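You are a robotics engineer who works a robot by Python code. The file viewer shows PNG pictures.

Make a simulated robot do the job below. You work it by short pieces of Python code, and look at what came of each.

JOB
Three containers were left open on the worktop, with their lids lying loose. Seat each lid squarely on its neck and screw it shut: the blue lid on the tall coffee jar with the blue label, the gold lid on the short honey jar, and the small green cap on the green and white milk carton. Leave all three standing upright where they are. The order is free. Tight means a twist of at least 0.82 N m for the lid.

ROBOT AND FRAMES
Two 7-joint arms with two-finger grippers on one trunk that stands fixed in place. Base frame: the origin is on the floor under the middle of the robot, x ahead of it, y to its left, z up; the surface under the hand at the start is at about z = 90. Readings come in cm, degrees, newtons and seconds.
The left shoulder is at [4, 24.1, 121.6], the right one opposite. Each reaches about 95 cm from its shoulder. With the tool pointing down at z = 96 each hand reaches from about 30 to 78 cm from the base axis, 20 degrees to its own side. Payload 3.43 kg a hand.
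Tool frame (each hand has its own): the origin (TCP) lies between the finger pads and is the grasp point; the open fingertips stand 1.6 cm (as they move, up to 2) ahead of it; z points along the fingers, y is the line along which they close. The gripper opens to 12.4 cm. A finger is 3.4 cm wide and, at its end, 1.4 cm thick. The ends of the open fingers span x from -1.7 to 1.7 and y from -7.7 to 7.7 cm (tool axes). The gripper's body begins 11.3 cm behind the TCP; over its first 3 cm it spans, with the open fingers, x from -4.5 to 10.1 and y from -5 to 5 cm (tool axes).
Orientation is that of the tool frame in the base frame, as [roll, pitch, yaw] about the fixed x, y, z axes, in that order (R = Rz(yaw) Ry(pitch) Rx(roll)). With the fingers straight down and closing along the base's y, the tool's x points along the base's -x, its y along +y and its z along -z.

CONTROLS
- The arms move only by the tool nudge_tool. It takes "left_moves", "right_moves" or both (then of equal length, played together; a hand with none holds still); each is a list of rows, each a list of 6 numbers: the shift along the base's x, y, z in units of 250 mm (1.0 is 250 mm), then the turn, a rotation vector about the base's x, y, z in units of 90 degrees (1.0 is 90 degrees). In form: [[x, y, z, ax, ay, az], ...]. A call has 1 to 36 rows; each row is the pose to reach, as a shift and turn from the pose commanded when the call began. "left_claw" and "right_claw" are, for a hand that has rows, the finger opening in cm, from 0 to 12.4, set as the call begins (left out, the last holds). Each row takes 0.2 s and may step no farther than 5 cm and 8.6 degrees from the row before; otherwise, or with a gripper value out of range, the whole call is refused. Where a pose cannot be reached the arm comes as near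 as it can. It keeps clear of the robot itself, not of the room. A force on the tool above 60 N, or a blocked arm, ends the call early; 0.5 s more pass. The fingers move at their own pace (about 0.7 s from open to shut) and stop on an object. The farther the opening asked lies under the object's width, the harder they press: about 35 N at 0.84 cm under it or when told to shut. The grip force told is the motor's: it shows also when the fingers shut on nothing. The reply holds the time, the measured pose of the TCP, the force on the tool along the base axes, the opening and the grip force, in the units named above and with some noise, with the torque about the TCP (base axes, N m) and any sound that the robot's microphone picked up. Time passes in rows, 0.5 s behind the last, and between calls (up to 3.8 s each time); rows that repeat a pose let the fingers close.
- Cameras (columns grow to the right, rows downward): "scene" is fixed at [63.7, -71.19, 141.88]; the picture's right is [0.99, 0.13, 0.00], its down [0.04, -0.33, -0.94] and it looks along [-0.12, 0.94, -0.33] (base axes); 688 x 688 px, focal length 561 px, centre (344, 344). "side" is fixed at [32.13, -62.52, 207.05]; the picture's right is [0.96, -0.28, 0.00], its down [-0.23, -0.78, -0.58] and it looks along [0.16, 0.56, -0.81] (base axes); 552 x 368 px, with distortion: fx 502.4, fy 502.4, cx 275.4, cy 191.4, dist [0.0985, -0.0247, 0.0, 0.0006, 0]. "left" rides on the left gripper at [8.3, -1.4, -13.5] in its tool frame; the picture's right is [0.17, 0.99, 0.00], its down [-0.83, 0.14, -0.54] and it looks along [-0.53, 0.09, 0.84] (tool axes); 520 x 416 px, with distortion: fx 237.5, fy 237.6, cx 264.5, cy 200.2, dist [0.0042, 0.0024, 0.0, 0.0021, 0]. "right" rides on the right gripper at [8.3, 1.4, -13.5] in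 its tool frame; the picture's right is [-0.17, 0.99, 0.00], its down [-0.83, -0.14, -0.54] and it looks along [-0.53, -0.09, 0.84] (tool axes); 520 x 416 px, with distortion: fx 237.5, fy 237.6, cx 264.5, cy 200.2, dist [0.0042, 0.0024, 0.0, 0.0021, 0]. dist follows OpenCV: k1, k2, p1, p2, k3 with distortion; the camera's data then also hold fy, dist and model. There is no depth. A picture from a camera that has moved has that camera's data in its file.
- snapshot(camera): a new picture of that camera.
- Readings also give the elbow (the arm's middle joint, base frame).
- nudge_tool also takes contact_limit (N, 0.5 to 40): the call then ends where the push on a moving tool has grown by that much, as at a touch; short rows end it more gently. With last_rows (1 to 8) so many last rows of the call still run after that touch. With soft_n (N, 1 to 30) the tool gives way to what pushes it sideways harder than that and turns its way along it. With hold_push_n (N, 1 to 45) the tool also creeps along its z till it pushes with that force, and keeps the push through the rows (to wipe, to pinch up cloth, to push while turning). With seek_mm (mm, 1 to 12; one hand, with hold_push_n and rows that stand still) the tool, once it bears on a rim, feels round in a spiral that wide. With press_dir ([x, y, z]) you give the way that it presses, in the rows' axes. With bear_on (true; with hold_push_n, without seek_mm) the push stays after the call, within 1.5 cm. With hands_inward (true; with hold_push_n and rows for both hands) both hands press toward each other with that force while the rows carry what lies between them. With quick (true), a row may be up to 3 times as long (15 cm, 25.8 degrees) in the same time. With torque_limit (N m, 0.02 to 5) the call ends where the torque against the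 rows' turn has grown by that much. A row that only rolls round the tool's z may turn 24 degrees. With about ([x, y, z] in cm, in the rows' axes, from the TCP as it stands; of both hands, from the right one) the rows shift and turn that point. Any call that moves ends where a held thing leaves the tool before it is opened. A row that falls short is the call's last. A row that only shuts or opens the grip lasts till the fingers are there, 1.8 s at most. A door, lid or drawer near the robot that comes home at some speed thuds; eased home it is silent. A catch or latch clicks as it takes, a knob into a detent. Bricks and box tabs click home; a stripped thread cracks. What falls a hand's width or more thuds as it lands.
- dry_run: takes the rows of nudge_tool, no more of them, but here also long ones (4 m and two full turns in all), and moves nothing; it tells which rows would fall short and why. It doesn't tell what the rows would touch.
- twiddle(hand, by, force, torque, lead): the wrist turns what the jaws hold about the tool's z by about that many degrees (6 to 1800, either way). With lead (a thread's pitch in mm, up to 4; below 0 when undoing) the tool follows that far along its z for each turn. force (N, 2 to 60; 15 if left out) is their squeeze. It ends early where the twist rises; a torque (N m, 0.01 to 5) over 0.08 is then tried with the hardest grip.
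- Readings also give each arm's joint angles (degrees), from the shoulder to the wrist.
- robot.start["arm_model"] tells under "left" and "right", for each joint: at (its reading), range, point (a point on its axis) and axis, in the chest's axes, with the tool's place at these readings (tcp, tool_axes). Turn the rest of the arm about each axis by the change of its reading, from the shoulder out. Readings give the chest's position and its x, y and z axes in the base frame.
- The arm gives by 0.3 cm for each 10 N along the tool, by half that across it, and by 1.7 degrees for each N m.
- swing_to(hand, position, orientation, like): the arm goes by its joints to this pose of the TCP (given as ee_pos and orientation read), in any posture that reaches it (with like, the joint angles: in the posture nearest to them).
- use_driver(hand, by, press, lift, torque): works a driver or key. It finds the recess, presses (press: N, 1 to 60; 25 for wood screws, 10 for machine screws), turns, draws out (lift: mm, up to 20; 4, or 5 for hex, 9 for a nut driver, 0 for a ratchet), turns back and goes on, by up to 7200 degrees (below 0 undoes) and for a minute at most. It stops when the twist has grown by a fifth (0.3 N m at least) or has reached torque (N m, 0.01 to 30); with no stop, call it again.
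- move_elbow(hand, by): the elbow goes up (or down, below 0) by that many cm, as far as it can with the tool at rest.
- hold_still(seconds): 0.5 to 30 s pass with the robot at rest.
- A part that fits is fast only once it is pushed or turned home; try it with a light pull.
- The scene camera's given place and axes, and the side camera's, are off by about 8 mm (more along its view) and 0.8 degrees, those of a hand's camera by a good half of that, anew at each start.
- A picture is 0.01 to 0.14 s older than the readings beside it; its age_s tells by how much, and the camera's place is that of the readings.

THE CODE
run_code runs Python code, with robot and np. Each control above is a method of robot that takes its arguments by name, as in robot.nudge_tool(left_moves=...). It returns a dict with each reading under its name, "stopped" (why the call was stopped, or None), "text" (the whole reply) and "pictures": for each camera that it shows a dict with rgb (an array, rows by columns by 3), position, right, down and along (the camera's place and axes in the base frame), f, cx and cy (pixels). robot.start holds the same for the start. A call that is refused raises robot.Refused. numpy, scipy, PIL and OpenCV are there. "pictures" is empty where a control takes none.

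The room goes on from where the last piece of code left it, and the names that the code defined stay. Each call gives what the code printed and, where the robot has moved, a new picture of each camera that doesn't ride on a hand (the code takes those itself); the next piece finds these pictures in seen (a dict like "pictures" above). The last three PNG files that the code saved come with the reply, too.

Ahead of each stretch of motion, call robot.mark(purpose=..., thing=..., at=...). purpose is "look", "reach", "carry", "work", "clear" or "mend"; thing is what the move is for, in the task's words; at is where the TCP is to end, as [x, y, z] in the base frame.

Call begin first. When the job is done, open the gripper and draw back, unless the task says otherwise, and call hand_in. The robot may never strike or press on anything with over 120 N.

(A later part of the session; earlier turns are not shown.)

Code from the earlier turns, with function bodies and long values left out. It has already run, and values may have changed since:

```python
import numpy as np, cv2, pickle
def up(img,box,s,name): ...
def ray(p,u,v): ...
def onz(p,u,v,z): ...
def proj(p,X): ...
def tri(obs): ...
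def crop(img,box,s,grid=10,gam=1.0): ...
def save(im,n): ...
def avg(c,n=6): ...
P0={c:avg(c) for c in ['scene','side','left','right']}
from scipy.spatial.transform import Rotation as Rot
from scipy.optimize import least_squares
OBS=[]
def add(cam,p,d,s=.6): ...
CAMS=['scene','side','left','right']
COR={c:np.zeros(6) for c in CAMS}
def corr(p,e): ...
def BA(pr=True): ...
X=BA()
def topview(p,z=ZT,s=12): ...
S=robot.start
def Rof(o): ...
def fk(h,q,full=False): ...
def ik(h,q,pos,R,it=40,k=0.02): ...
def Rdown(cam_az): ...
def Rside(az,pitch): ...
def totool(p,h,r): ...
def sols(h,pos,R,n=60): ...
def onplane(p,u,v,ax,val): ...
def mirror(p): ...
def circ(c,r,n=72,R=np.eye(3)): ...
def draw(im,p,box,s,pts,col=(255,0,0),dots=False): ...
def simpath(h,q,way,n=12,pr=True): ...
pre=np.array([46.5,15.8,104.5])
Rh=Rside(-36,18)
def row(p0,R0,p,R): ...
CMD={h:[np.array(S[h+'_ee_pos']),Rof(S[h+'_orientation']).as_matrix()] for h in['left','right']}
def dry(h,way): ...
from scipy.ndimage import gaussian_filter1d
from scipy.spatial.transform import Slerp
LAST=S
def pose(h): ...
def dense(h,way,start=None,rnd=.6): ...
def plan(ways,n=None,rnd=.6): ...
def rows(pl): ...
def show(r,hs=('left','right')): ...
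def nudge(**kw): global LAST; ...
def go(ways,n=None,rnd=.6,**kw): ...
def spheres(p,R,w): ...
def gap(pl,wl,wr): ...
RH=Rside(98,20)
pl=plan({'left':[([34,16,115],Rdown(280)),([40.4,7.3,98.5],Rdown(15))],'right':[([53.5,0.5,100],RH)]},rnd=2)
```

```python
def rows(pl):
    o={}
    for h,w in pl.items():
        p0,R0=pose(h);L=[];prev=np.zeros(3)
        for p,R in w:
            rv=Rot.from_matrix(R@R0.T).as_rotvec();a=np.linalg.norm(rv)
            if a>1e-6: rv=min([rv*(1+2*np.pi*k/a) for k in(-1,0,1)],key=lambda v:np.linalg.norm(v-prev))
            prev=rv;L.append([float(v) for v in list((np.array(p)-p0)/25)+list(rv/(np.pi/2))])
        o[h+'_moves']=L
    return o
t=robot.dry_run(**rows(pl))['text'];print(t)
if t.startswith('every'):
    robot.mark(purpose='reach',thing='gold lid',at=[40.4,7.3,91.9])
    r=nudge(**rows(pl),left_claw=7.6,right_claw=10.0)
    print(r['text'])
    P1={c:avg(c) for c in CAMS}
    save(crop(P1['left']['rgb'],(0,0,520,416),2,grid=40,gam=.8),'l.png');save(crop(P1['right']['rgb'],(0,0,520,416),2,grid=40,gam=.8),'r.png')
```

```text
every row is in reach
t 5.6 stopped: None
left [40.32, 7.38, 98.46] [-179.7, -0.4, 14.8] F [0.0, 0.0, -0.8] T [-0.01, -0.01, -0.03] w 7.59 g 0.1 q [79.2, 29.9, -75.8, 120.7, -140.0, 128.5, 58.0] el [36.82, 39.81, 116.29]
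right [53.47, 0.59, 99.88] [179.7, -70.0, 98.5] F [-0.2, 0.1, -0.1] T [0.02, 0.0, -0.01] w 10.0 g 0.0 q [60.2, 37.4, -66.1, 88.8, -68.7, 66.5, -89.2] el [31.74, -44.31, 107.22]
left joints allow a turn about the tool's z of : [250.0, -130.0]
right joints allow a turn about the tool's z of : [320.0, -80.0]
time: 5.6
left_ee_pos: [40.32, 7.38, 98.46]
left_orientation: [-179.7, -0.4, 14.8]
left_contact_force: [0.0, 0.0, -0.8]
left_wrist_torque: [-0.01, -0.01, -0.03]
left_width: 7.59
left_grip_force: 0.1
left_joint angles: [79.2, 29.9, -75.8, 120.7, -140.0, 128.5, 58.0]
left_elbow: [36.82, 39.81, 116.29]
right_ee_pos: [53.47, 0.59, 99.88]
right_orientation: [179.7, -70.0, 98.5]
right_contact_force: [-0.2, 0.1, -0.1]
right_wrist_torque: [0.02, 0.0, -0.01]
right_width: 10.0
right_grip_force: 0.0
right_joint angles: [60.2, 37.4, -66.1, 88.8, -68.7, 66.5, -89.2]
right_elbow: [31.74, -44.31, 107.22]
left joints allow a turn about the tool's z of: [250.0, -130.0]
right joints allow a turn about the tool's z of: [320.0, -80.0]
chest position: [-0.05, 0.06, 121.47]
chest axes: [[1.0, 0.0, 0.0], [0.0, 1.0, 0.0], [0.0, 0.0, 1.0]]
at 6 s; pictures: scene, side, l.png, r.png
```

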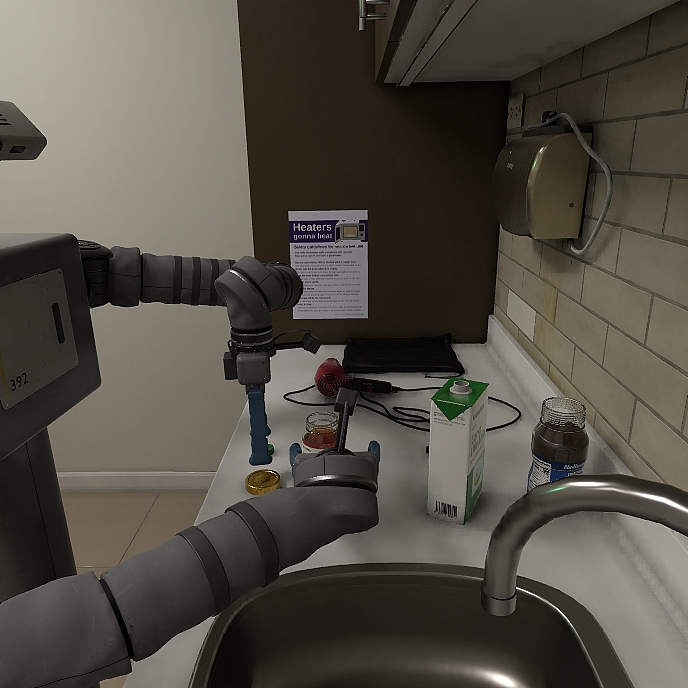

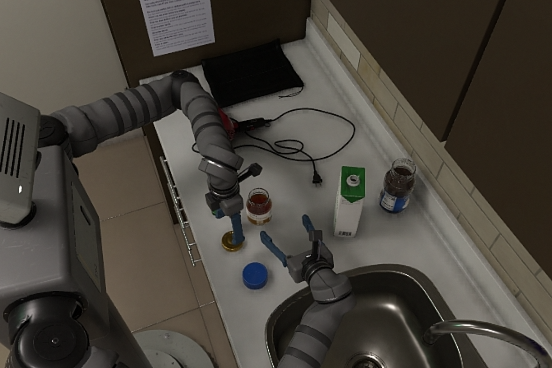

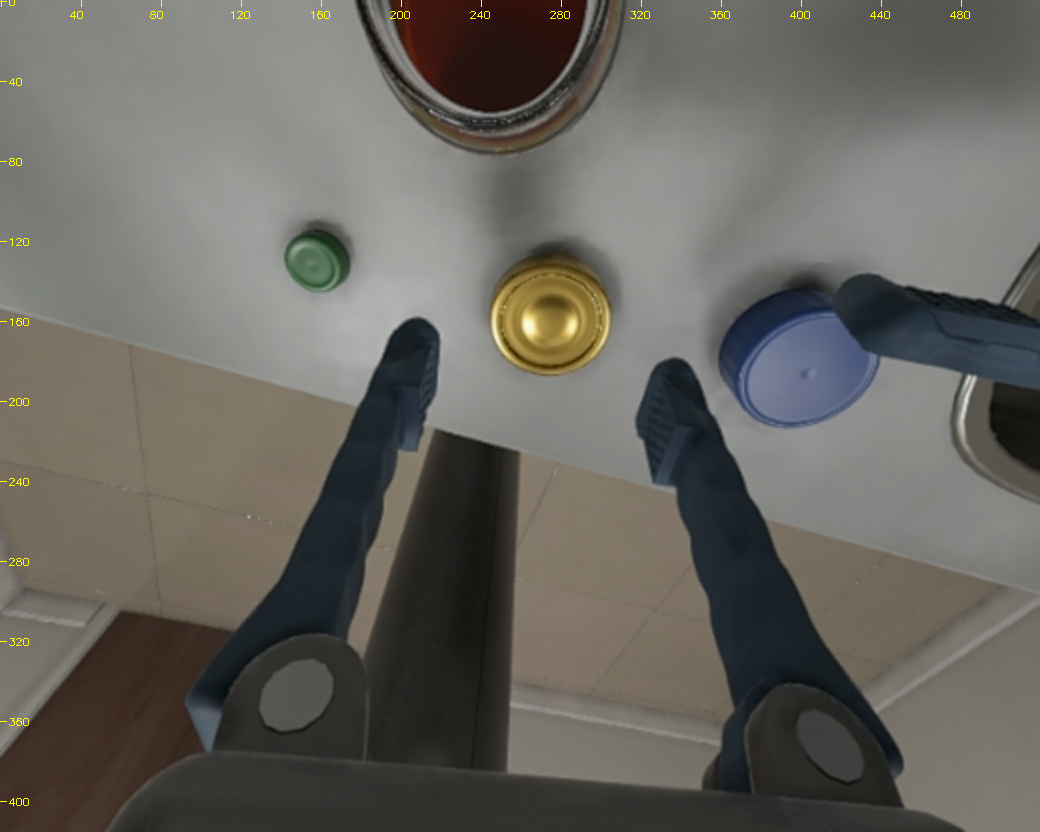

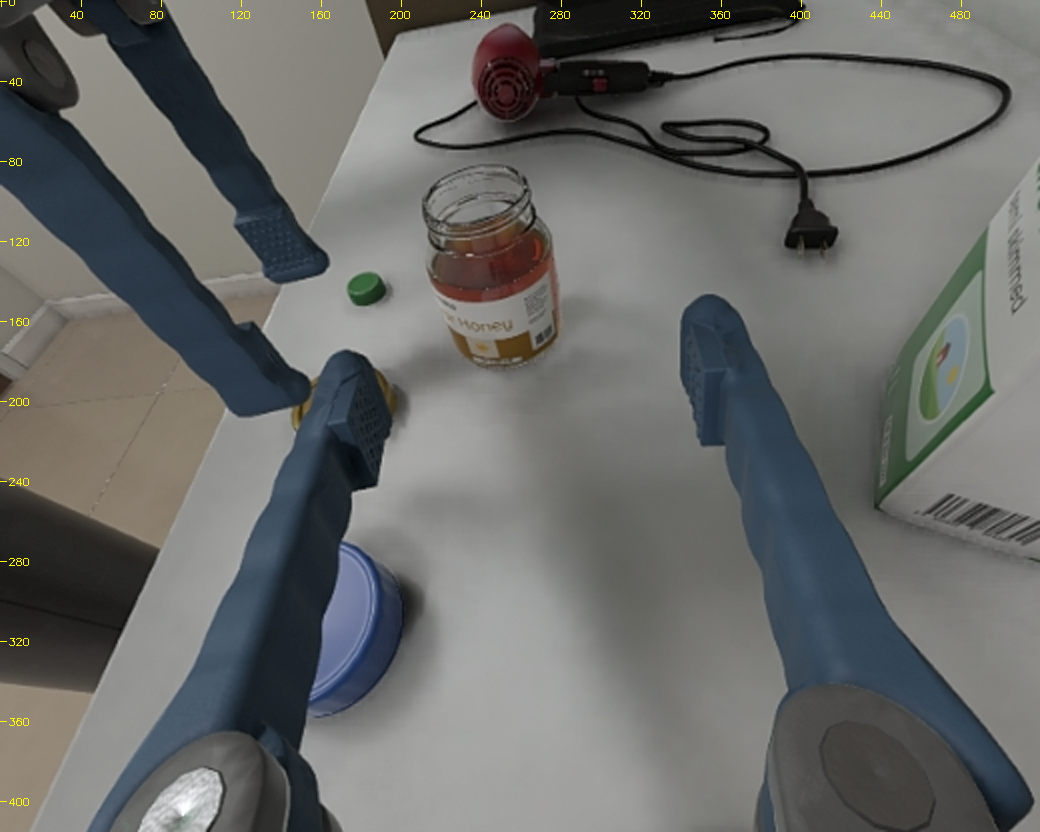

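```python
R1=LAST
save(crop(P1['left']['rgb'],(135,100,355,250),6,gam=.6),'l.png')
save(crop(P1['right']['rgb'],(105,70,295,250),6,gam=.7),'r.png')
save(np.hstack([crop(P1['right']['rgb'],(330,100,450,270),5,gam=.7),crop(P1['left']['rgb'],(345,100,455,270),5,gam=.7)]),'r2.png')
for c in ['left','right']:
    print(c,{n:proj(corr(P1[c],COR[c]),X[n])[0].round(1) for n in ['green','gold','blue','honey','b1']})
```

```text
left {'green': array([147.1, 131.5]), 'gold': array([265.6, 159.8]), 'blue': array([394., 185.]), 'honey': array([220.5, -11.2]), 'b1': array([ 649.5, -332.7])}
right {'green': array([182.9, 142.2]), 'gold': array([172.5, 199.4]), 'blue': array([157., 302.]), 'honey': array([236.3,  98.8]), 'b1': array([432.6, 248.3])}
at 6 s; pictures: l.png, r.png, r2.png
```

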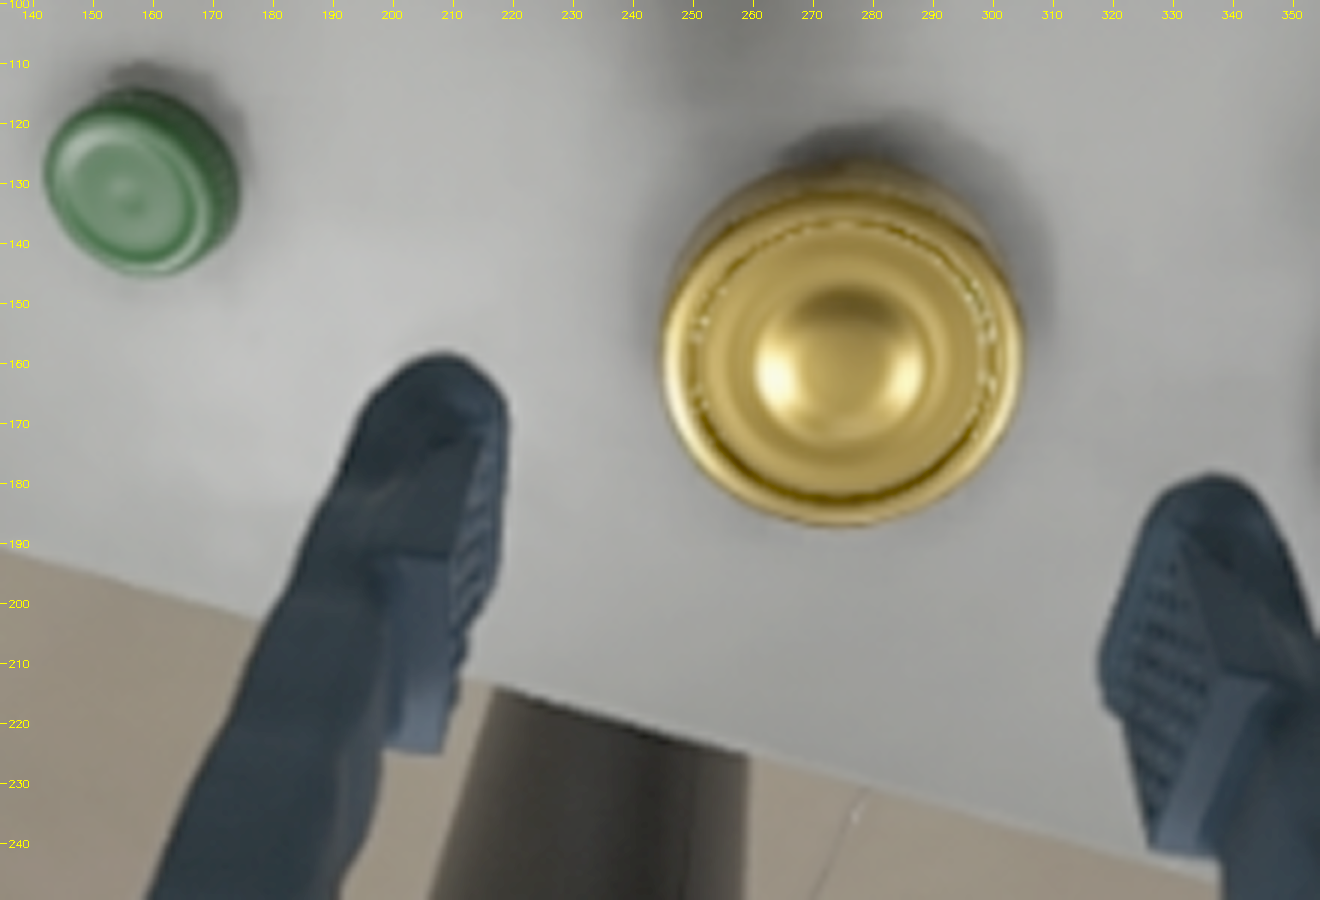

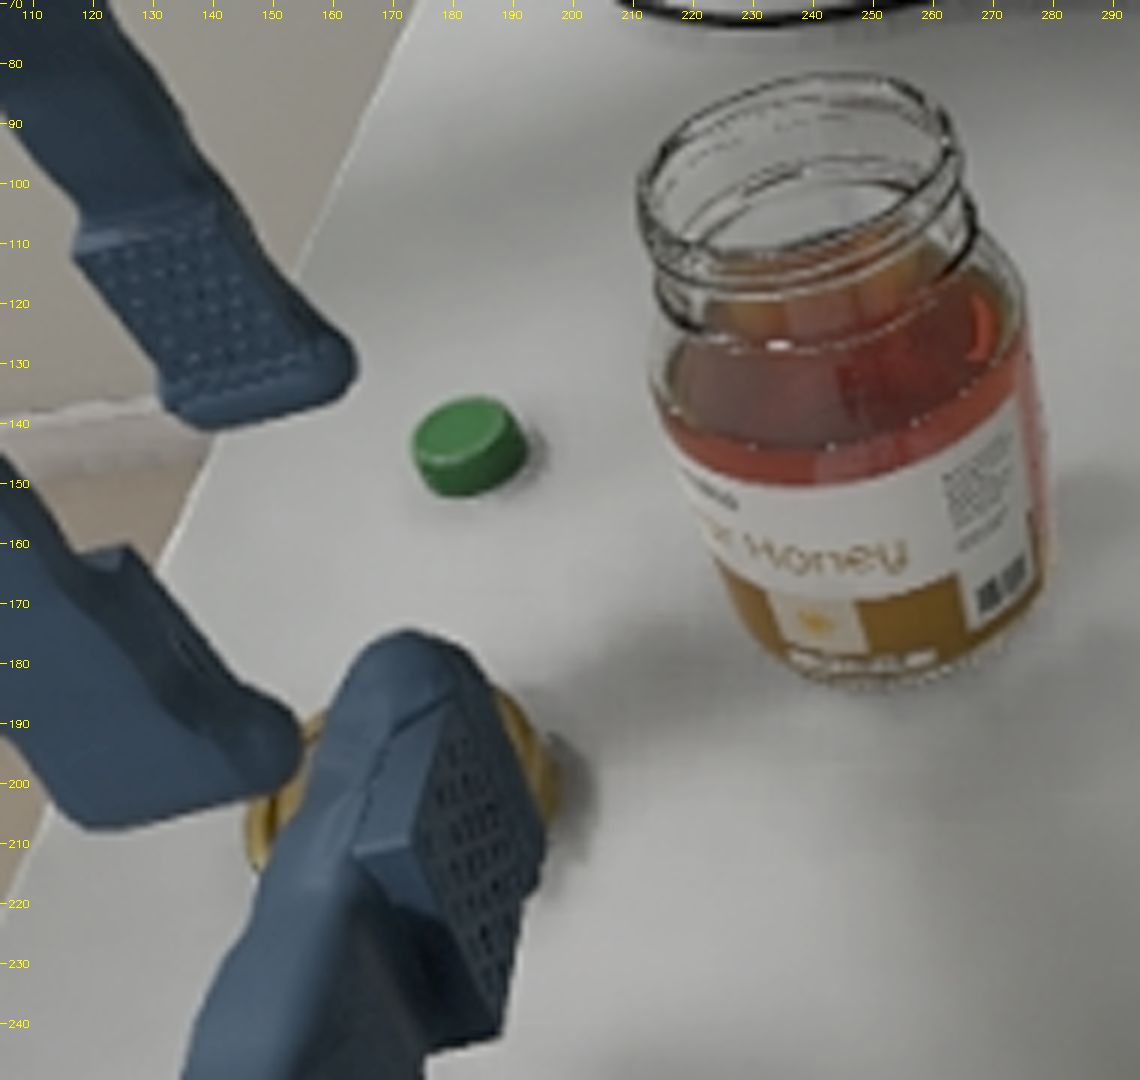

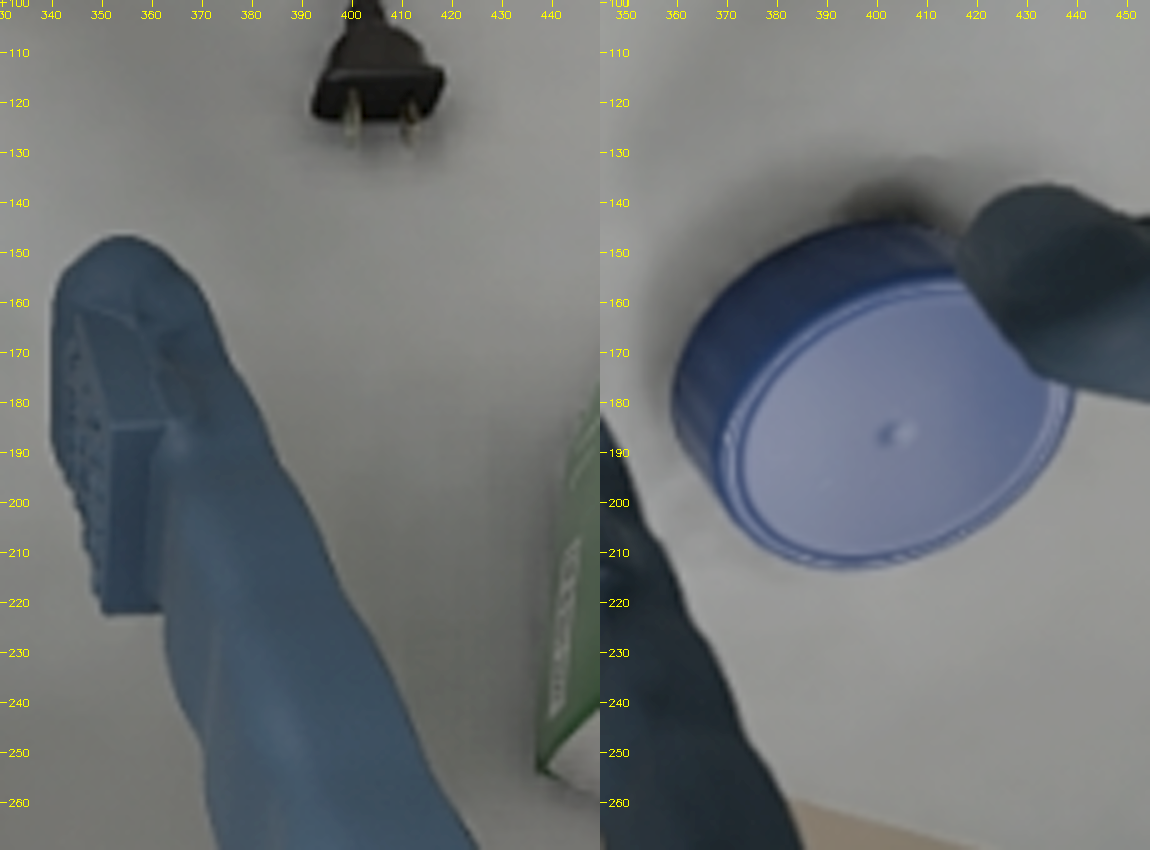

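```python
add('left',P1['left'],dict(green=(156.2,131.5),gold=(274.7,160.2),blue=(403.9,186.1)),.8)
add('right',P1['right'],dict(green=(181.5,141.3),honey=(237.5,95.3),b1=(437.7,253.5)),.9)
def cam_in_tool(h):
    Ts=[totool(P0[h],h,S),totool(P1[h],h,R1)]
    R=Rot.from_matrix([np.stack([t['right'],t['down'],t['along']],1) for t in Ts]).mean().as_matrix()
    print(h,[t['position'].round(2) for t in Ts],R.T.round(3))
    return np.mean([t['position'] for t in Ts],0),R
CT={h:cam_in_tool(h) for h in['left','right']}
def toolpose(h,p):
    Rc=np.stack([p['right'],p['down'],p['along']],1);R=Rc@CT[h][1].T
    return p['position']-R@CT[h][0],R
PAD=[] # cam, picture, toolpose, width key, sx, sy, u, v
def addpad(cam,p,h,ph,w,d):
    for (sx,sy),(u,v) in d.items(): PAD.append((cam,p,toolpose(h,ph),w,sx,sy,u,v))
addpad('right',P0['right'],'right',P0['right'],12.4,{(1,1):(370.75,182.5),(-1,1):(367,221.75),(1,-1):(156.5,213),(-1,-1):(173.25,246.25)})
addpad('left',P0['left'],'left',P0['left'],12.4,{(1,-1):(177.9,189.9),(-1,-1):(179.1,223.1)})
addpad('left',P1['left'],'left',P1['left'],7.6,{(1,-1):(209.3,192.5),(-1,-1):(208.2,225),(1,1):(337.7,211.7),(-1,1):(326.3,240.8)})
addpad('right',P1['right'],'right',P1['right'],10,{(1,-1):(172.3,210.7),(-1,-1):(188,242.2),(1,1):(351.1,185.1),(-1,1):(350.3,222.1)})
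addpad('right',P1['right'],'left',P1['left'],7.6,{(-1,-1):(116.8,111.8),(1,-1):(139.8,106.5),(1,1):(125.8,160.7)})
PP=np.array([1.25,4.7,.39,-2.4,-.05])
def padpt(pp,w,sx,sy): return np.array([sx*pp[0],sy*(pp[1]+pp[2]*(w-10)),pp[3]+pp[4]*(w-10)])
EXTRA=[lambda X:[(X['b1'][2]-X['b2'][2])/.1,(X['gold'][2]-1.2-X['b1'][2])/.15,(X['gold'][2]-X['green'][2]-.1)/.07,(X['blue'][2]-X['gold'][2]-1.3)/.1]]
def BA(pr=True):
    global PP
    names=sorted(set(o[0] for o in OBS))
    X0=[X[n] if n in X else tri([(corr(o[2],COR[o[1]]),o[3],o[4]) for o in OBS if o[0]==n])[0] for n in names]
    def res(x):
        r=[]
        E={c:x[6*i:6*i+6] for i,c in enumerate(CAMS)}
        Y=dict(zip(names,x[29:].reshape(-1,3)))
        for n,c,p,u,v,s in OBS: r+=list((proj(corr(p,E[c]),Y[n])[0]-[u,v])/s)
        for c,p,(t,R),w,sx,sy,u,v in PAD: r+=list((proj(corr(p,E[c]),t+R@padpt(x[24:29],w,sx,sy))[0]-[u,v])/.8)
        for c in CAMS:
            k=1 if c in('scene','side') else .55
            r+=list(E[c]/(k*np.array([.6,.6,.9,.6,.6,.6])))
        for f in EXTRA: r+=list(f(Y))
        return np.array(r)
    s=least_squares(res,np.r_[np.concatenate([COR[c] for c in CAMS]),PP,np.ravel(X0)])
    C=np.linalg.inv(s.jac.T@s.jac);sd=np.sqrt(np.diag(C))
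    for i,c in enumerate(CAMS):
        COR[c]=s.x[6*i:6*i+6]
        if pr: print(c,COR[c].round(2),sd[6*i:6*i+6].round(2))
    PP=s.x[24:29];Y=dict(zip(names,s.x[29:].reshape(-1,3)))
    if pr:
        print('pad',PP.round(2))
        for i,n in enumerate(names): print(n,Y[n].round(2),sd[29+3*i:32+3*i].round(2))
        print('cost',2*s.cost,len(s.fun)-len(s.x))
        lab=[(o[0],o[1]) for o in OBS]+[('pad',o[0],o[3:6]) for o in PAD]
        for i,l in enumerate(lab):
            if np.abs(s.fun[2*i:2*i+2]).max()>1.8: print(l,s.fun[2*i:2*i+2].round(1))
    return Y
X=BA()
print([robot.snapshot(camera='left')['pictures']['left']['position'] for i in range(3)])
```

```text
left [array([  8.18,  -1.29, -13.5 ]), array([  8.41,  -1.23, -13.48])] [[ 0.165  0.986 -0.   ]
 [-0.83   0.138 -0.54 ]
 [-0.533  0.089  0.842]]
right [array([  8.46,   1.42, -13.59]), array([  8.45,   1.27, -13.64])] [[-0.165  0.986 -0.003]
 [-0.83  -0.14  -0.54 ]
 [-0.533 -0.087  0.842]]
scene [-0.06  0.18  0.07  0.63  0.69  1.23] [0.39 0.39 0.33 0.25 0.24 0.23]
side [ 0.22 -0.35  0.08  0.33  0.07  0.16] [0.5  0.51 0.5  0.22 0.22 0.23]
left [-0.51 -0.23 -0.42  0.11 -0.24 -0.19] [0.05 0.05 0.11 0.13 0.12 0.18]
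right [ 0.08 -0.01  1.31 -0.47  0.21 -0.04] [0.03 0.05 0.09 0.11 0.1  0.13]
pad [ 1.2   4.73  0.37 -2.09 -0.04]
b1 [67.25  1.35 90.03] [0.1  0.11 0.15]
b2 [72.52 -0.75 90.02] [0.14 0.2  0.17]
blue [43.71 -4.93 92.5 ] [0.07 0.07 0.1 ]
c1 [ 67.23   1.23 109.13] [0.14 0.15 0.14]
c2 [ 72.43  -0.93 109.16] [0.15 0.16 0.15]
c3 [ 75.87   7.49 109.04] [0.17 0.18 0.16]
c4 [ 70.58   9.39 109.17] [0.15 0.17 0.15]
coffee [ 86.7    6.72 106.2 ] [0.21 0.21 0.19]
gold [40.57  6.92 91.18] [0.06 0.06 0.1 ]
green [38.58 17.7  91.05] [0.06 0.07 0.1 ]
honey [49.75 13.12 99.52] [0.07 0.13 0.11]
milk [ 71.5    4.27 110.3 ] [0.15 0.16 0.15]
cost 45.82968086673076 83
[array([ 48.06,  10.62, 112.  ]), array([ 48.06,  10.62, 112.  ]), array([ 48.06,  10.62, 112.  ])]
at 6 s; pictures: none, as the robot has not moved
```

```python
for h,s in[('left',1),('right',-1)]:
    Rm=np.array([[.165*s,.9863,0],[-.8303,.139*s,-.5397],[-.5323,.089*s,.8419]]).T
    CT[h]=(np.array([8.3,-1.39*s,-13.5]),Rot.from_matrix(Rm).as_matrix())
for PPi,r in[(P0,S),(P1,R1)]:
    for h in['left','right']:
        t,R=toolpose(h,PPi[h]);print(h,t.round(2),Rot.from_matrix(R).as_euler('xyz',degrees=True).round(2),'|',r[h+'_ee_pos'],r[h+'_orientation'],'| fk',fk(h,r[h+'_joint angles'])[0].round(2))
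def padsrc(o):
    return {12.4:(o[0],P0),7.6:('left',P1),10:('right',P1)}[o[3]]
PAD=[(o[0],o[1],toolpose(padsrc(o)[0],padsrc(o)[1][padsrc(o)[0]]))+o[3:] for o in PAD]
X=BA()
c=corr(P1['right'],COR['right']);box=(195,70,295,195);im=crop(c['rgb'],box,7,gam=.7)
for r_,hh in[(2.6,0),(2.6,1.4),(3.55,3.5),(3.55,8.8)]: draw(im,c,box,7,circ(X['honey']-[0,0,hh],r_),dots=True)
save(im,'r.png')
c=corr(P1['left'],COR['left']);box=(130,0,330,200);im=crop(c['rgb'],box,5,gam=.7)
for n,r_,hh in[('honey',2.6,0),('honey',3.55,3.2),('gold',2.85,0.1),('gold',2.85,1.2),('green',1.28,0.05),('green',1.28,1.1)]: draw(im,c,box,5,circ(X[n]-[0,0,hh],r_),dots=True)
save(im,'l.png')
```

```text
left [ 28.59  18.6  131.61] [-179.86    0.   -172.71] | [28.48, 18.51, 131.61] [-179.9, 0.0, -172.6] | fk [ 28.51  18.54 131.56]
right [ 32.55  -9.44 129.  ] [ 179.84   -0.01 -172.83] | [32.69, -9.48, 128.9] [179.9, -0.1, -172.9] | fk [ 32.7   -9.41 128.93]
left [40.46  7.21 98.44] [-179.81   -0.35   14.86] | [40.32, 7.38, 98.46] [-179.7, -0.4, 14.8] | fk [40.49  7.36 98.43]
right [ 53.41   0.5  100.07] [179.53 -70.    98.44] | [53.47, 0.59, 99.88] [179.7, -70.0, 98.5] | fk [53.5   0.47 99.91]
scene [-0.09  0.09 -0.03  0.62  0.69  1.21] [0.39 0.39 0.33 0.25 0.24 0.23]
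side [ 0.21 -0.36 -0.04  0.32  0.08  0.17] [0.5  0.51 0.5  0.22 0.22 0.23]
left [-0.3  -0.09 -0.37  0.25 -0.51 -0.22] [0.04 0.05 0.11 0.13 0.12 0.18]
right [ 0.06  0.02  1.18 -0.48  0.14 -0.03] [0.03 0.05 0.09 0.11 0.1  0.13]
pad [ 1.19  4.68  0.36 -2.22 -0.04]
b1 [67.22  1.26 90.12] [0.1  0.11 0.15]
b2 [72.5  -0.83 90.12] [0.14 0.2  0.17]
blue [43.68 -4.99 92.57] [0.07 0.07 0.1 ]
c1 [ 67.2    1.15 109.23] [0.14 0.15 0.14]
c2 [ 72.4   -1.02 109.27] [0.15 0.16 0.15]
c3 [ 75.84   7.39 109.14] [0.17 0.18 0.16]
c4 [ 70.55   9.3  109.27] [0.15 0.17 0.15]
coffee [ 86.67   6.61 106.31] [0.21 0.21 0.19]
gold [40.55  6.83 91.27] [0.06 0.06 0.1 ]
green [38.56 17.6  91.14] [0.06 0.07 0.1 ]
honey [49.72 13.07 99.59] [0.07 0.13 0.11]
milk [ 71.47   4.18 110.4 ] [0.15 0.16 0.15]
cost 43.608211779416614 83
at 6 s; pictures: r.png, l.png
```

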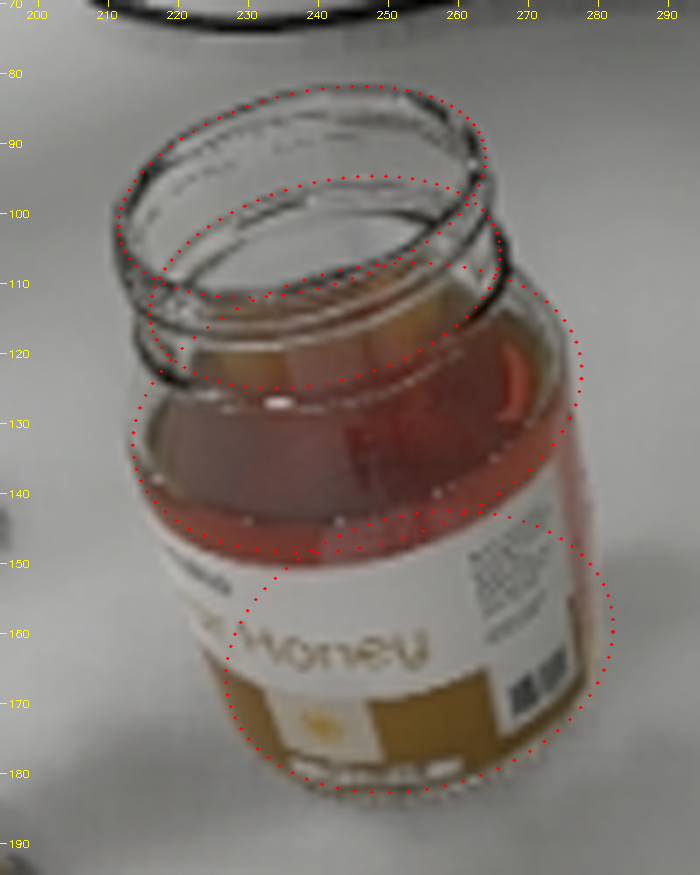

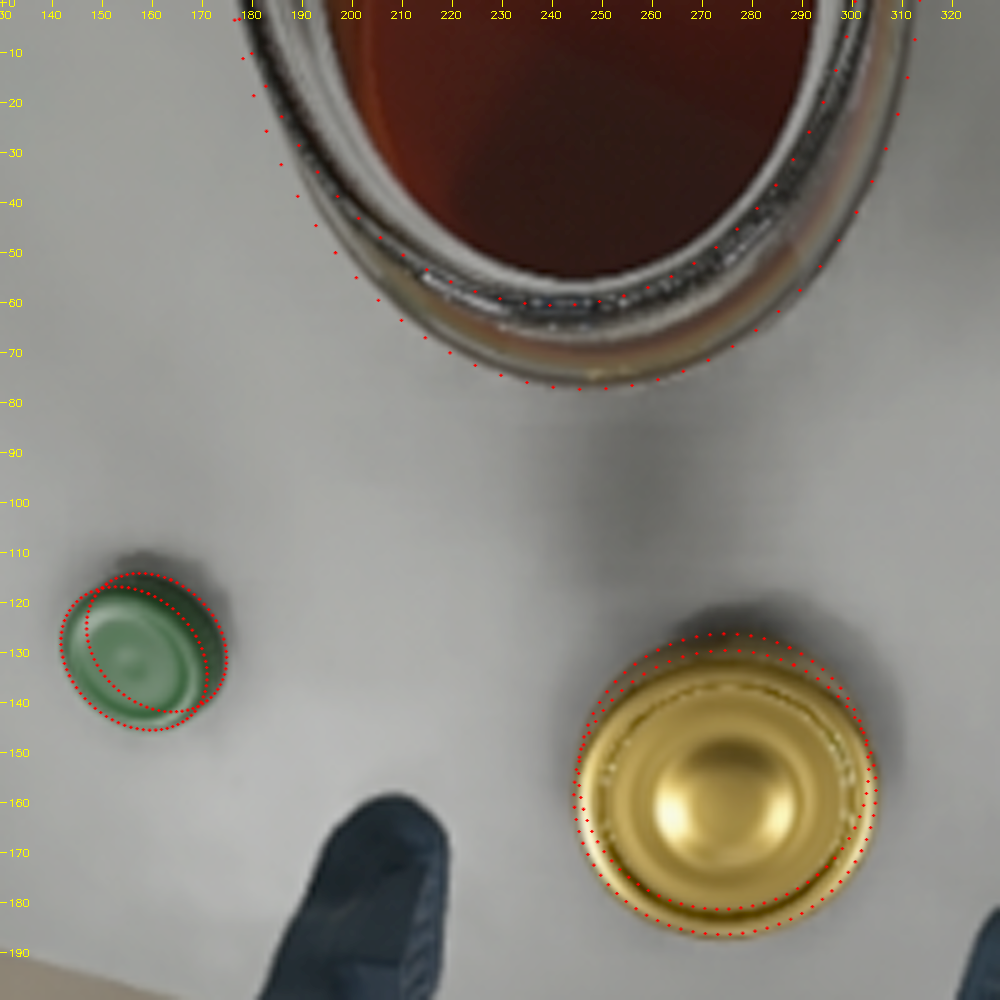

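```python
ZT=90.05
CMD={'left':(np.array([40.44,7.33,98.46]),Rdown(15)),'right':(np.array([53.46,.52,99.98]),RH)}
def pose(h): return CMD[h]
def meas(h,r=None):
    r=r or LAST;p=robot.snapshot(camera=h)['pictures'][h];t,R=toolpose(h,p);t2,R2=fk(h,r[h+'_joint angles'])
    return (t+t2+np.array(r[h+'_ee_pos']))/3,Rot.from_matrix([R,R2,Rof(r[h+'_orientation']).as_matrix()]).mean().as_matrix()
def run(pl,**kw):
    r=nudge(**rows(pl),**kw)
    for h in pl:
        m=meas(h)
        CMD[h]=m if (r['stopped'] or 'hold_push_n' in kw or 'soft_n' in kw) else (np.array(pl[h][-1][0],float),pl[h][-1][1])
        print(h,'meas',m[0].round(2),'z axis lean',np.degrees(m[1][:,2]-pl[h][-1][1][:,2]).round(2))
    return r
def go(ways,n=None,rnd=.6,**kw): return run(plan(ways,n,rnd),**kw)
def grip(h,w,n=1): return run({h:[CMD[h]]*n},**{h+'_claw':w})
def cam(c,n=4): 
    p=avg(c,n);return corr(p,COR[c])
robot.mark(purpose='reach',thing='gold lid',at=[40.55,6.83,92.1])
r=go({'left':[([40.55,6.83,95],Rdown(15)),([40.55,6.83,92.1],Rdown(15))]},n=7,rnd=.2,contact_limit=4)
P2={c:avg(c) for c in ['left','right']}
save(crop(P2['left']['rgb'],(170,120,380,270),5,gam=.6),'l.png');save(crop(P2['right']['rgb'],(80,120,260,280),5,gam=.7),'r.png')
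```

```text
t 8.7 stopped: None
left [40.63, 6.79, 92.17] [-179.9, -0.4, 14.8] F [-0.5, -0.5, 0.2] T [0.01, 0.0, 0.02] w 7.59 g 0.1 q [73.0, 29.5, -79.8, 119.5, -144.8, 122.6, 60.0] el [35.96, 39.54, 112.17]
right [53.45, 0.58, 99.9] [179.7, -70.1, 98.4] F [0.2, -0.3, 0.8] T [0.02, -0.03, 0.01] w 10.0 g 0.1 q [60.2, 37.4, -66.1, 88.9, -68.7, 66.4, -89.1] el [31.74, -44.31, 107.22]
left joints allow a turn about the tool's z of : [250.0, -120.0]
left meas [40.59  6.76 92.23] z axis lean [0.28 0.25 0.  ]
at 9 s; pictures: scene, side, l.png, r.png
```

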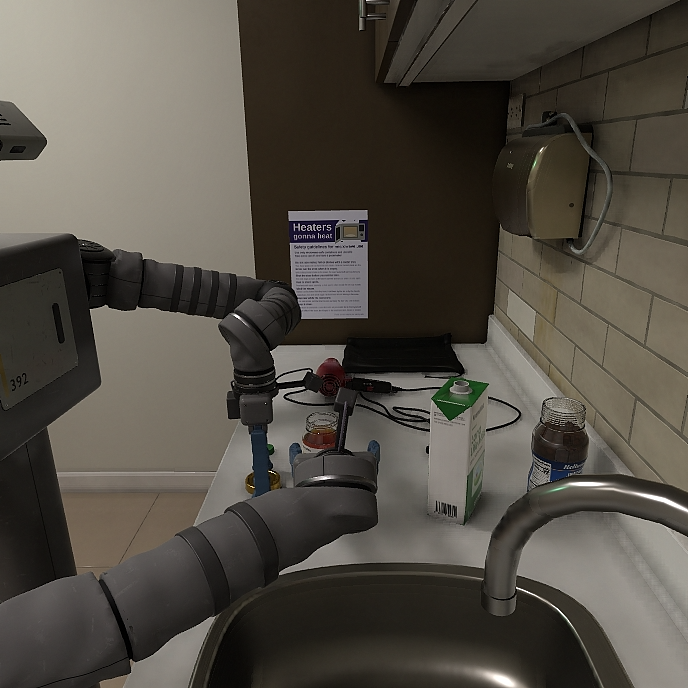

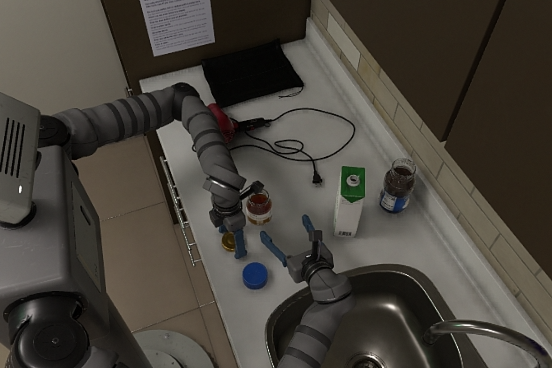

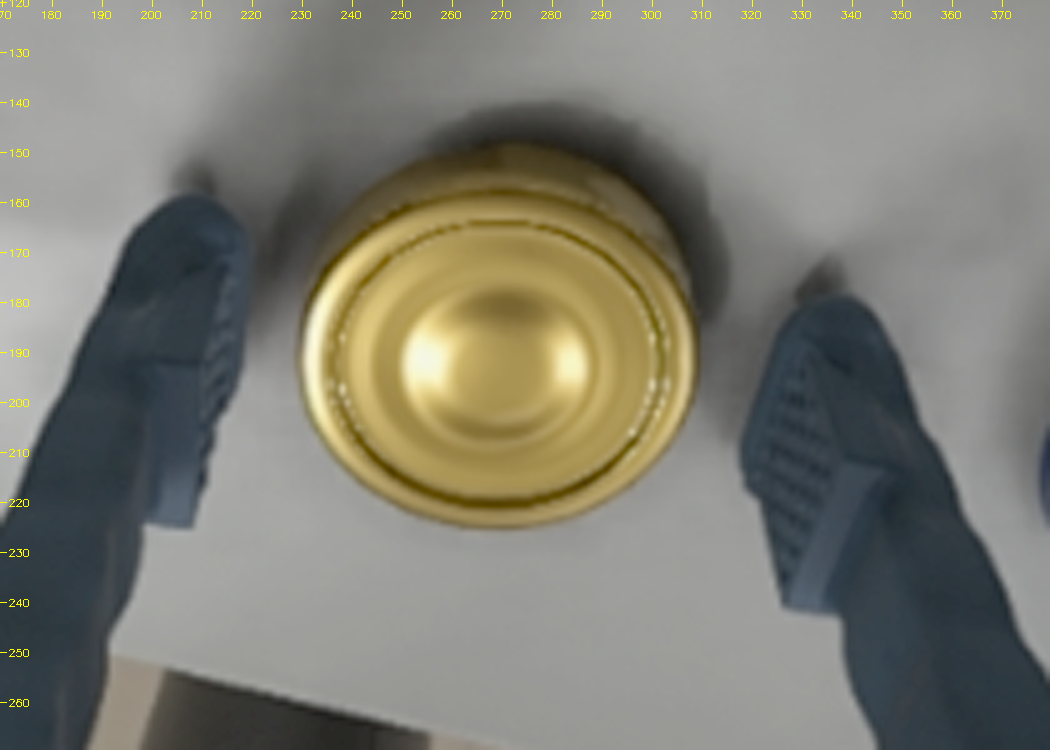

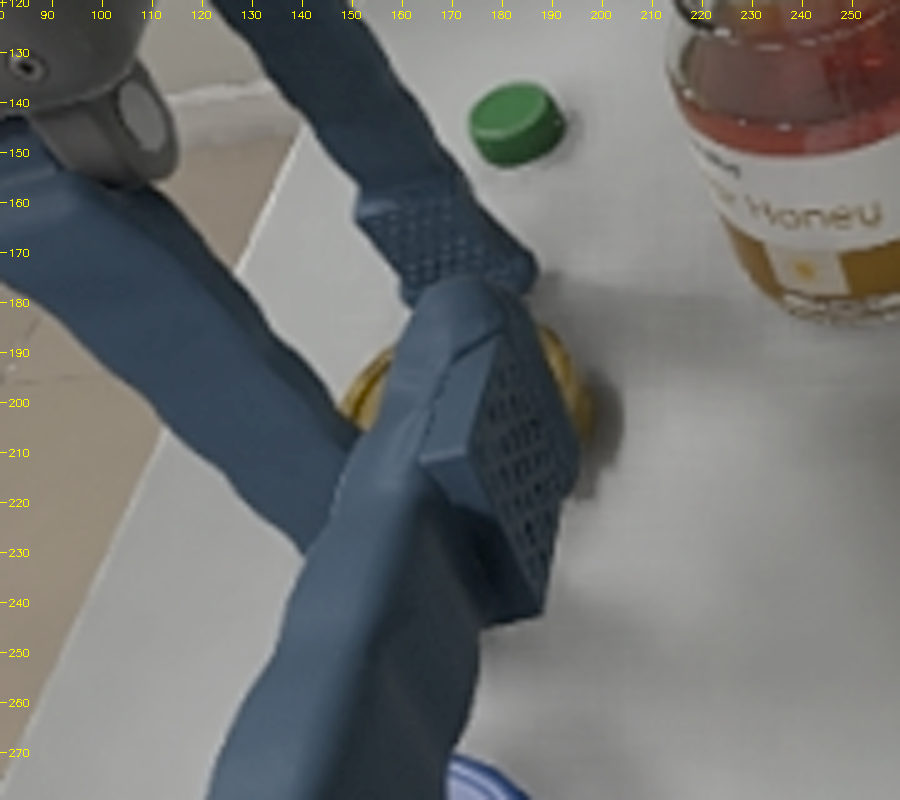

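```python
def toolcam(h,p):
    q=dict(p);q['position']=CT[h][0];q['right'],q['down'],q['along']=CT[h][1].T
    return corr(q,COR[h])
TL=toolcam('left',P2['left'])
print('lid in tool',onplane(TL,268.9,193.1,2,92.2-91.27))
r=grip('left',4.6)
P3={c:avg(c) for c in ['left']}
TL=toolcam('left',P3['left']);box=(190,130,360,260);im=crop(TL['rgb'],box,6,gam=.6)
draw(im,TL,box,6,circ([0,0,1.1],2.83),dots=True);draw(im,TL,box,6,circ([0,0,2.15],2.83),dots=True)
save(im,'l.png')
```

```text
lid in tool [-0.04947156 -0.13568523  0.93      ]
t 9.4 stopped: None
left [40.63, 6.8, 92.16] [-179.9, -0.4, 14.8] F [0.6, -0.2, 0.0] T [0.02, 0.0, 0.0] w 5.85 g 35.0 q [72.9, 29.5, -79.8, 119.5, -144.8, 122.6, 60.0] el [35.96, 39.54, 112.17]
right [53.45, 0.58, 99.9] [179.7, -70.1, 98.4] F [-1.0, 0.1, -0.5] T [0.0, -0.04, -0.01] w 10.0 g 0.1 q [60.2, 37.4, -66.1, 88.9, -68.7, 66.4, -89.1] el [31.74, -44.31, 107.22]
left_mean force : [-0.16, -0.07, -0.44]
right_mean force : [-0.19, -0.08, -0.08]
left joints allow a turn about the tool's z of : [250.0, -120.0]
left meas [40.57  6.77 92.2 ] z axis lean [0.25 0.25 0.  ]
at 9 s; pictures: scene, side, l.png
```

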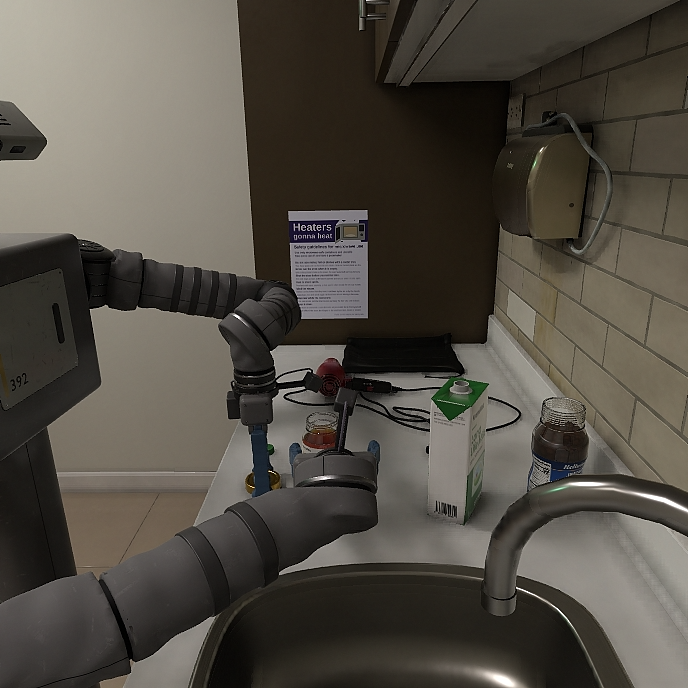

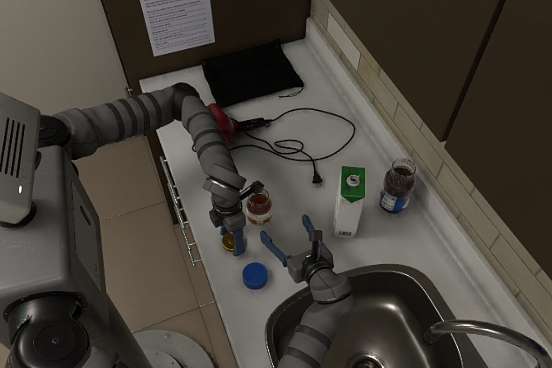

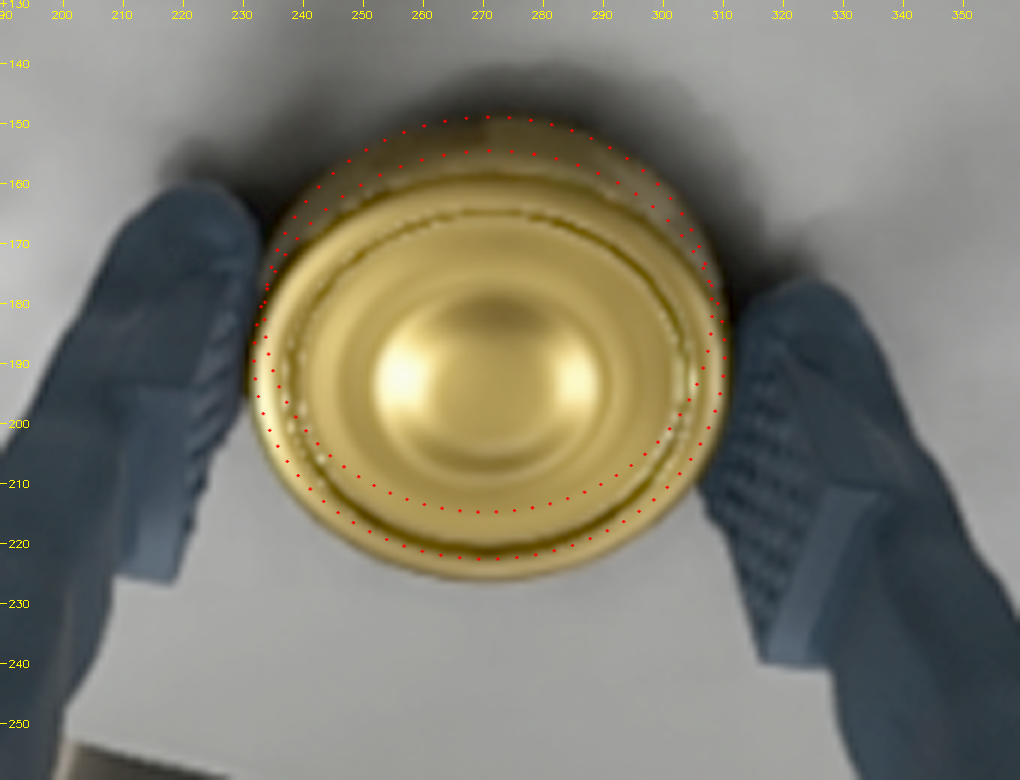

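```python
H=X['honey'].copy()
gR=np.array([H[0],H[1],94.0])
pl=plan({'left':[([40.55,7.2,104.5],Rdown(50)),([H[0],H[1],104.3],Rdown(97)),([H[0],H[1],103.3],Rdown(105))],'right':[(gR-RH[:,2]*7.5,RH),(gR,RH)]},rnd=.5)
print(len(pl['left']),gap(pl,5.9,10))
print(np.array([np.r_[a[0],b[0]] for a,b in zip(pl['left'],pl['right'])]).round(1))
t=robot.dry_run(**rows(pl))['text'];print(t)
if t.startswith('every') and gap(pl,5.9,10).min()>2:
    robot.mark(purpose='carry',thing='gold lid',at=[float(H[0]),float(H[1]),101.2])
    r=run(pl)
    P4={c:avg(c) for c in ['left','right']}
    save(crop(P4['left']['rgb'],(130,60,410,290),4,grid=20,gam=.7),'l.png');save(crop(P4['right']['rgb'],(120,0,400,280),4,grid=20,gam=.7),'r.png')
```

```text
13 [3.4 2.6 1.4 0.9 2.9 3.9 4.4 5.4 6.  6.1 5.9 5.4 5.1]
[[ 40.6   6.9  93.1  53.3   0.9  99.8]
 [ 40.6   6.9  95.   52.9   1.6  99.3]
 [ 40.6   7.   97.9  52.4   2.6  98.7]
 [ 40.6   7.1 100.8  51.9   3.6  98.1]
 [ 40.7   7.3 103.4  51.5   4.7  97.5]
 [ 41.7   8.  104.4  51.    5.8  96.9]
 [ 43.3   9.  104.4  50.7   7.   96.3]
 [ 44.9  10.  104.4  50.4   8.2  95.8]
 [ 46.5  11.  104.4  50.2   9.4  95.4]
 [ 48.1  12.  104.3  50.1  10.6  94.9]
 [ 49.4  12.9 104.1  49.9  11.8  94.5]
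 [ 49.7  13.1 103.6  49.8  12.7  94.2]
 [ 49.7  13.1 103.3  49.7  13.1  94. ]]
every row is in reach
at 9 s; pictures: scene, side
```

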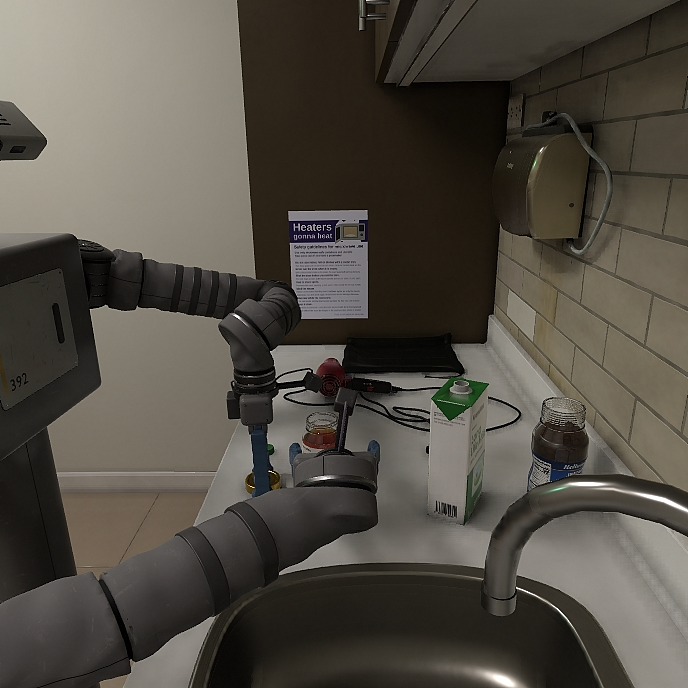

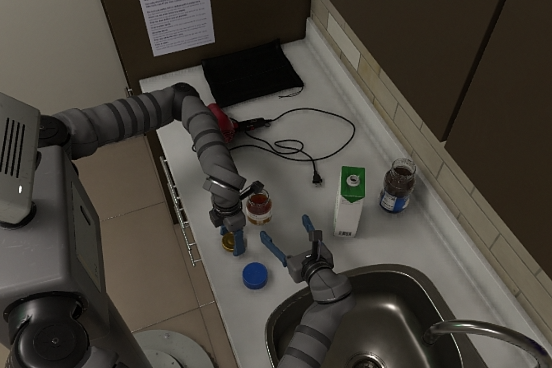

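```python
pL=plan({'left':[([40.55,7.6,104.8],Rdown(50)),([H[0],H[1],104.6],Rdown(97)),([H[0],H[1],103.3],Rdown(105))]},rnd=.5,n=14)['left']
pR=plan({'right':[(gR-RH[:,2]*7.5,RH),(gR,RH)]},n=10)['right']
pl={'left':pL,'right':[CMD['right']]*(len(pL)-10)+pR}
print(len(pl['left']),gap(pl,5.9,10))
t=robot.dry_run(**rows(pl))['text'];print(t)
if t.startswith('every') and gap(pl,5.9,10).min()>2:
    robot.mark(purpose='carry',thing='gold lid',at=[float(H[0]),float(H[1]),101.2])
    r=run(pl)
    P4={c:avg(c) for c in ['left','right']}
    save(crop(P4['left']['rgb'],(130,60,410,290),4,grid=20,gam=.7),'l.png');save(crop(P4['right']['rgb'],(120,0,400,280),4,grid=20,gam=.7),'r.png')
```

```text
14 [3.8 3.5 3.3 3.3 3.5 4.  4.1 4.9 6.1 6.3 6.3 6.1 5.5 5.1]
every row is in reach
t 12.7 stopped: None
left [49.73, 13.02, 103.31] [179.8, 0.0, 104.8] F [0.0, 0.1, -0.2] T [0.03, -0.02, 0.0] w 5.85 g 34.7 q [83.7, 34.1, -71.9, 105.4, -140.8, 133.5, 125.9] el [35.95, 42.07, 119.08]
right [49.88, 13.17, 94.08] [179.7, -70.1, 98.5] F [-0.2, -0.1, -0.3] T [0.0, 0.0, 0.0] w 10.0 g 0.0 q [56.1, 24.5, -71.6, 88.3, -75.4, 51.8, -79.4] el [32.93, -36.68, 103.04]
left joints allow a turn about the tool's z of : [310.0, -60.0]
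right joints allow a turn about the tool's z of : [330.0, -90.0]
left meas [ 49.7   13.03 103.35] z axis lean [0.19 0.08 0.  ]
right meas [49.79 13.14 94.09] z axis lean [-0.09  0.01  0.06]
at 13 s; pictures: scene, side, l.png, r.png
```

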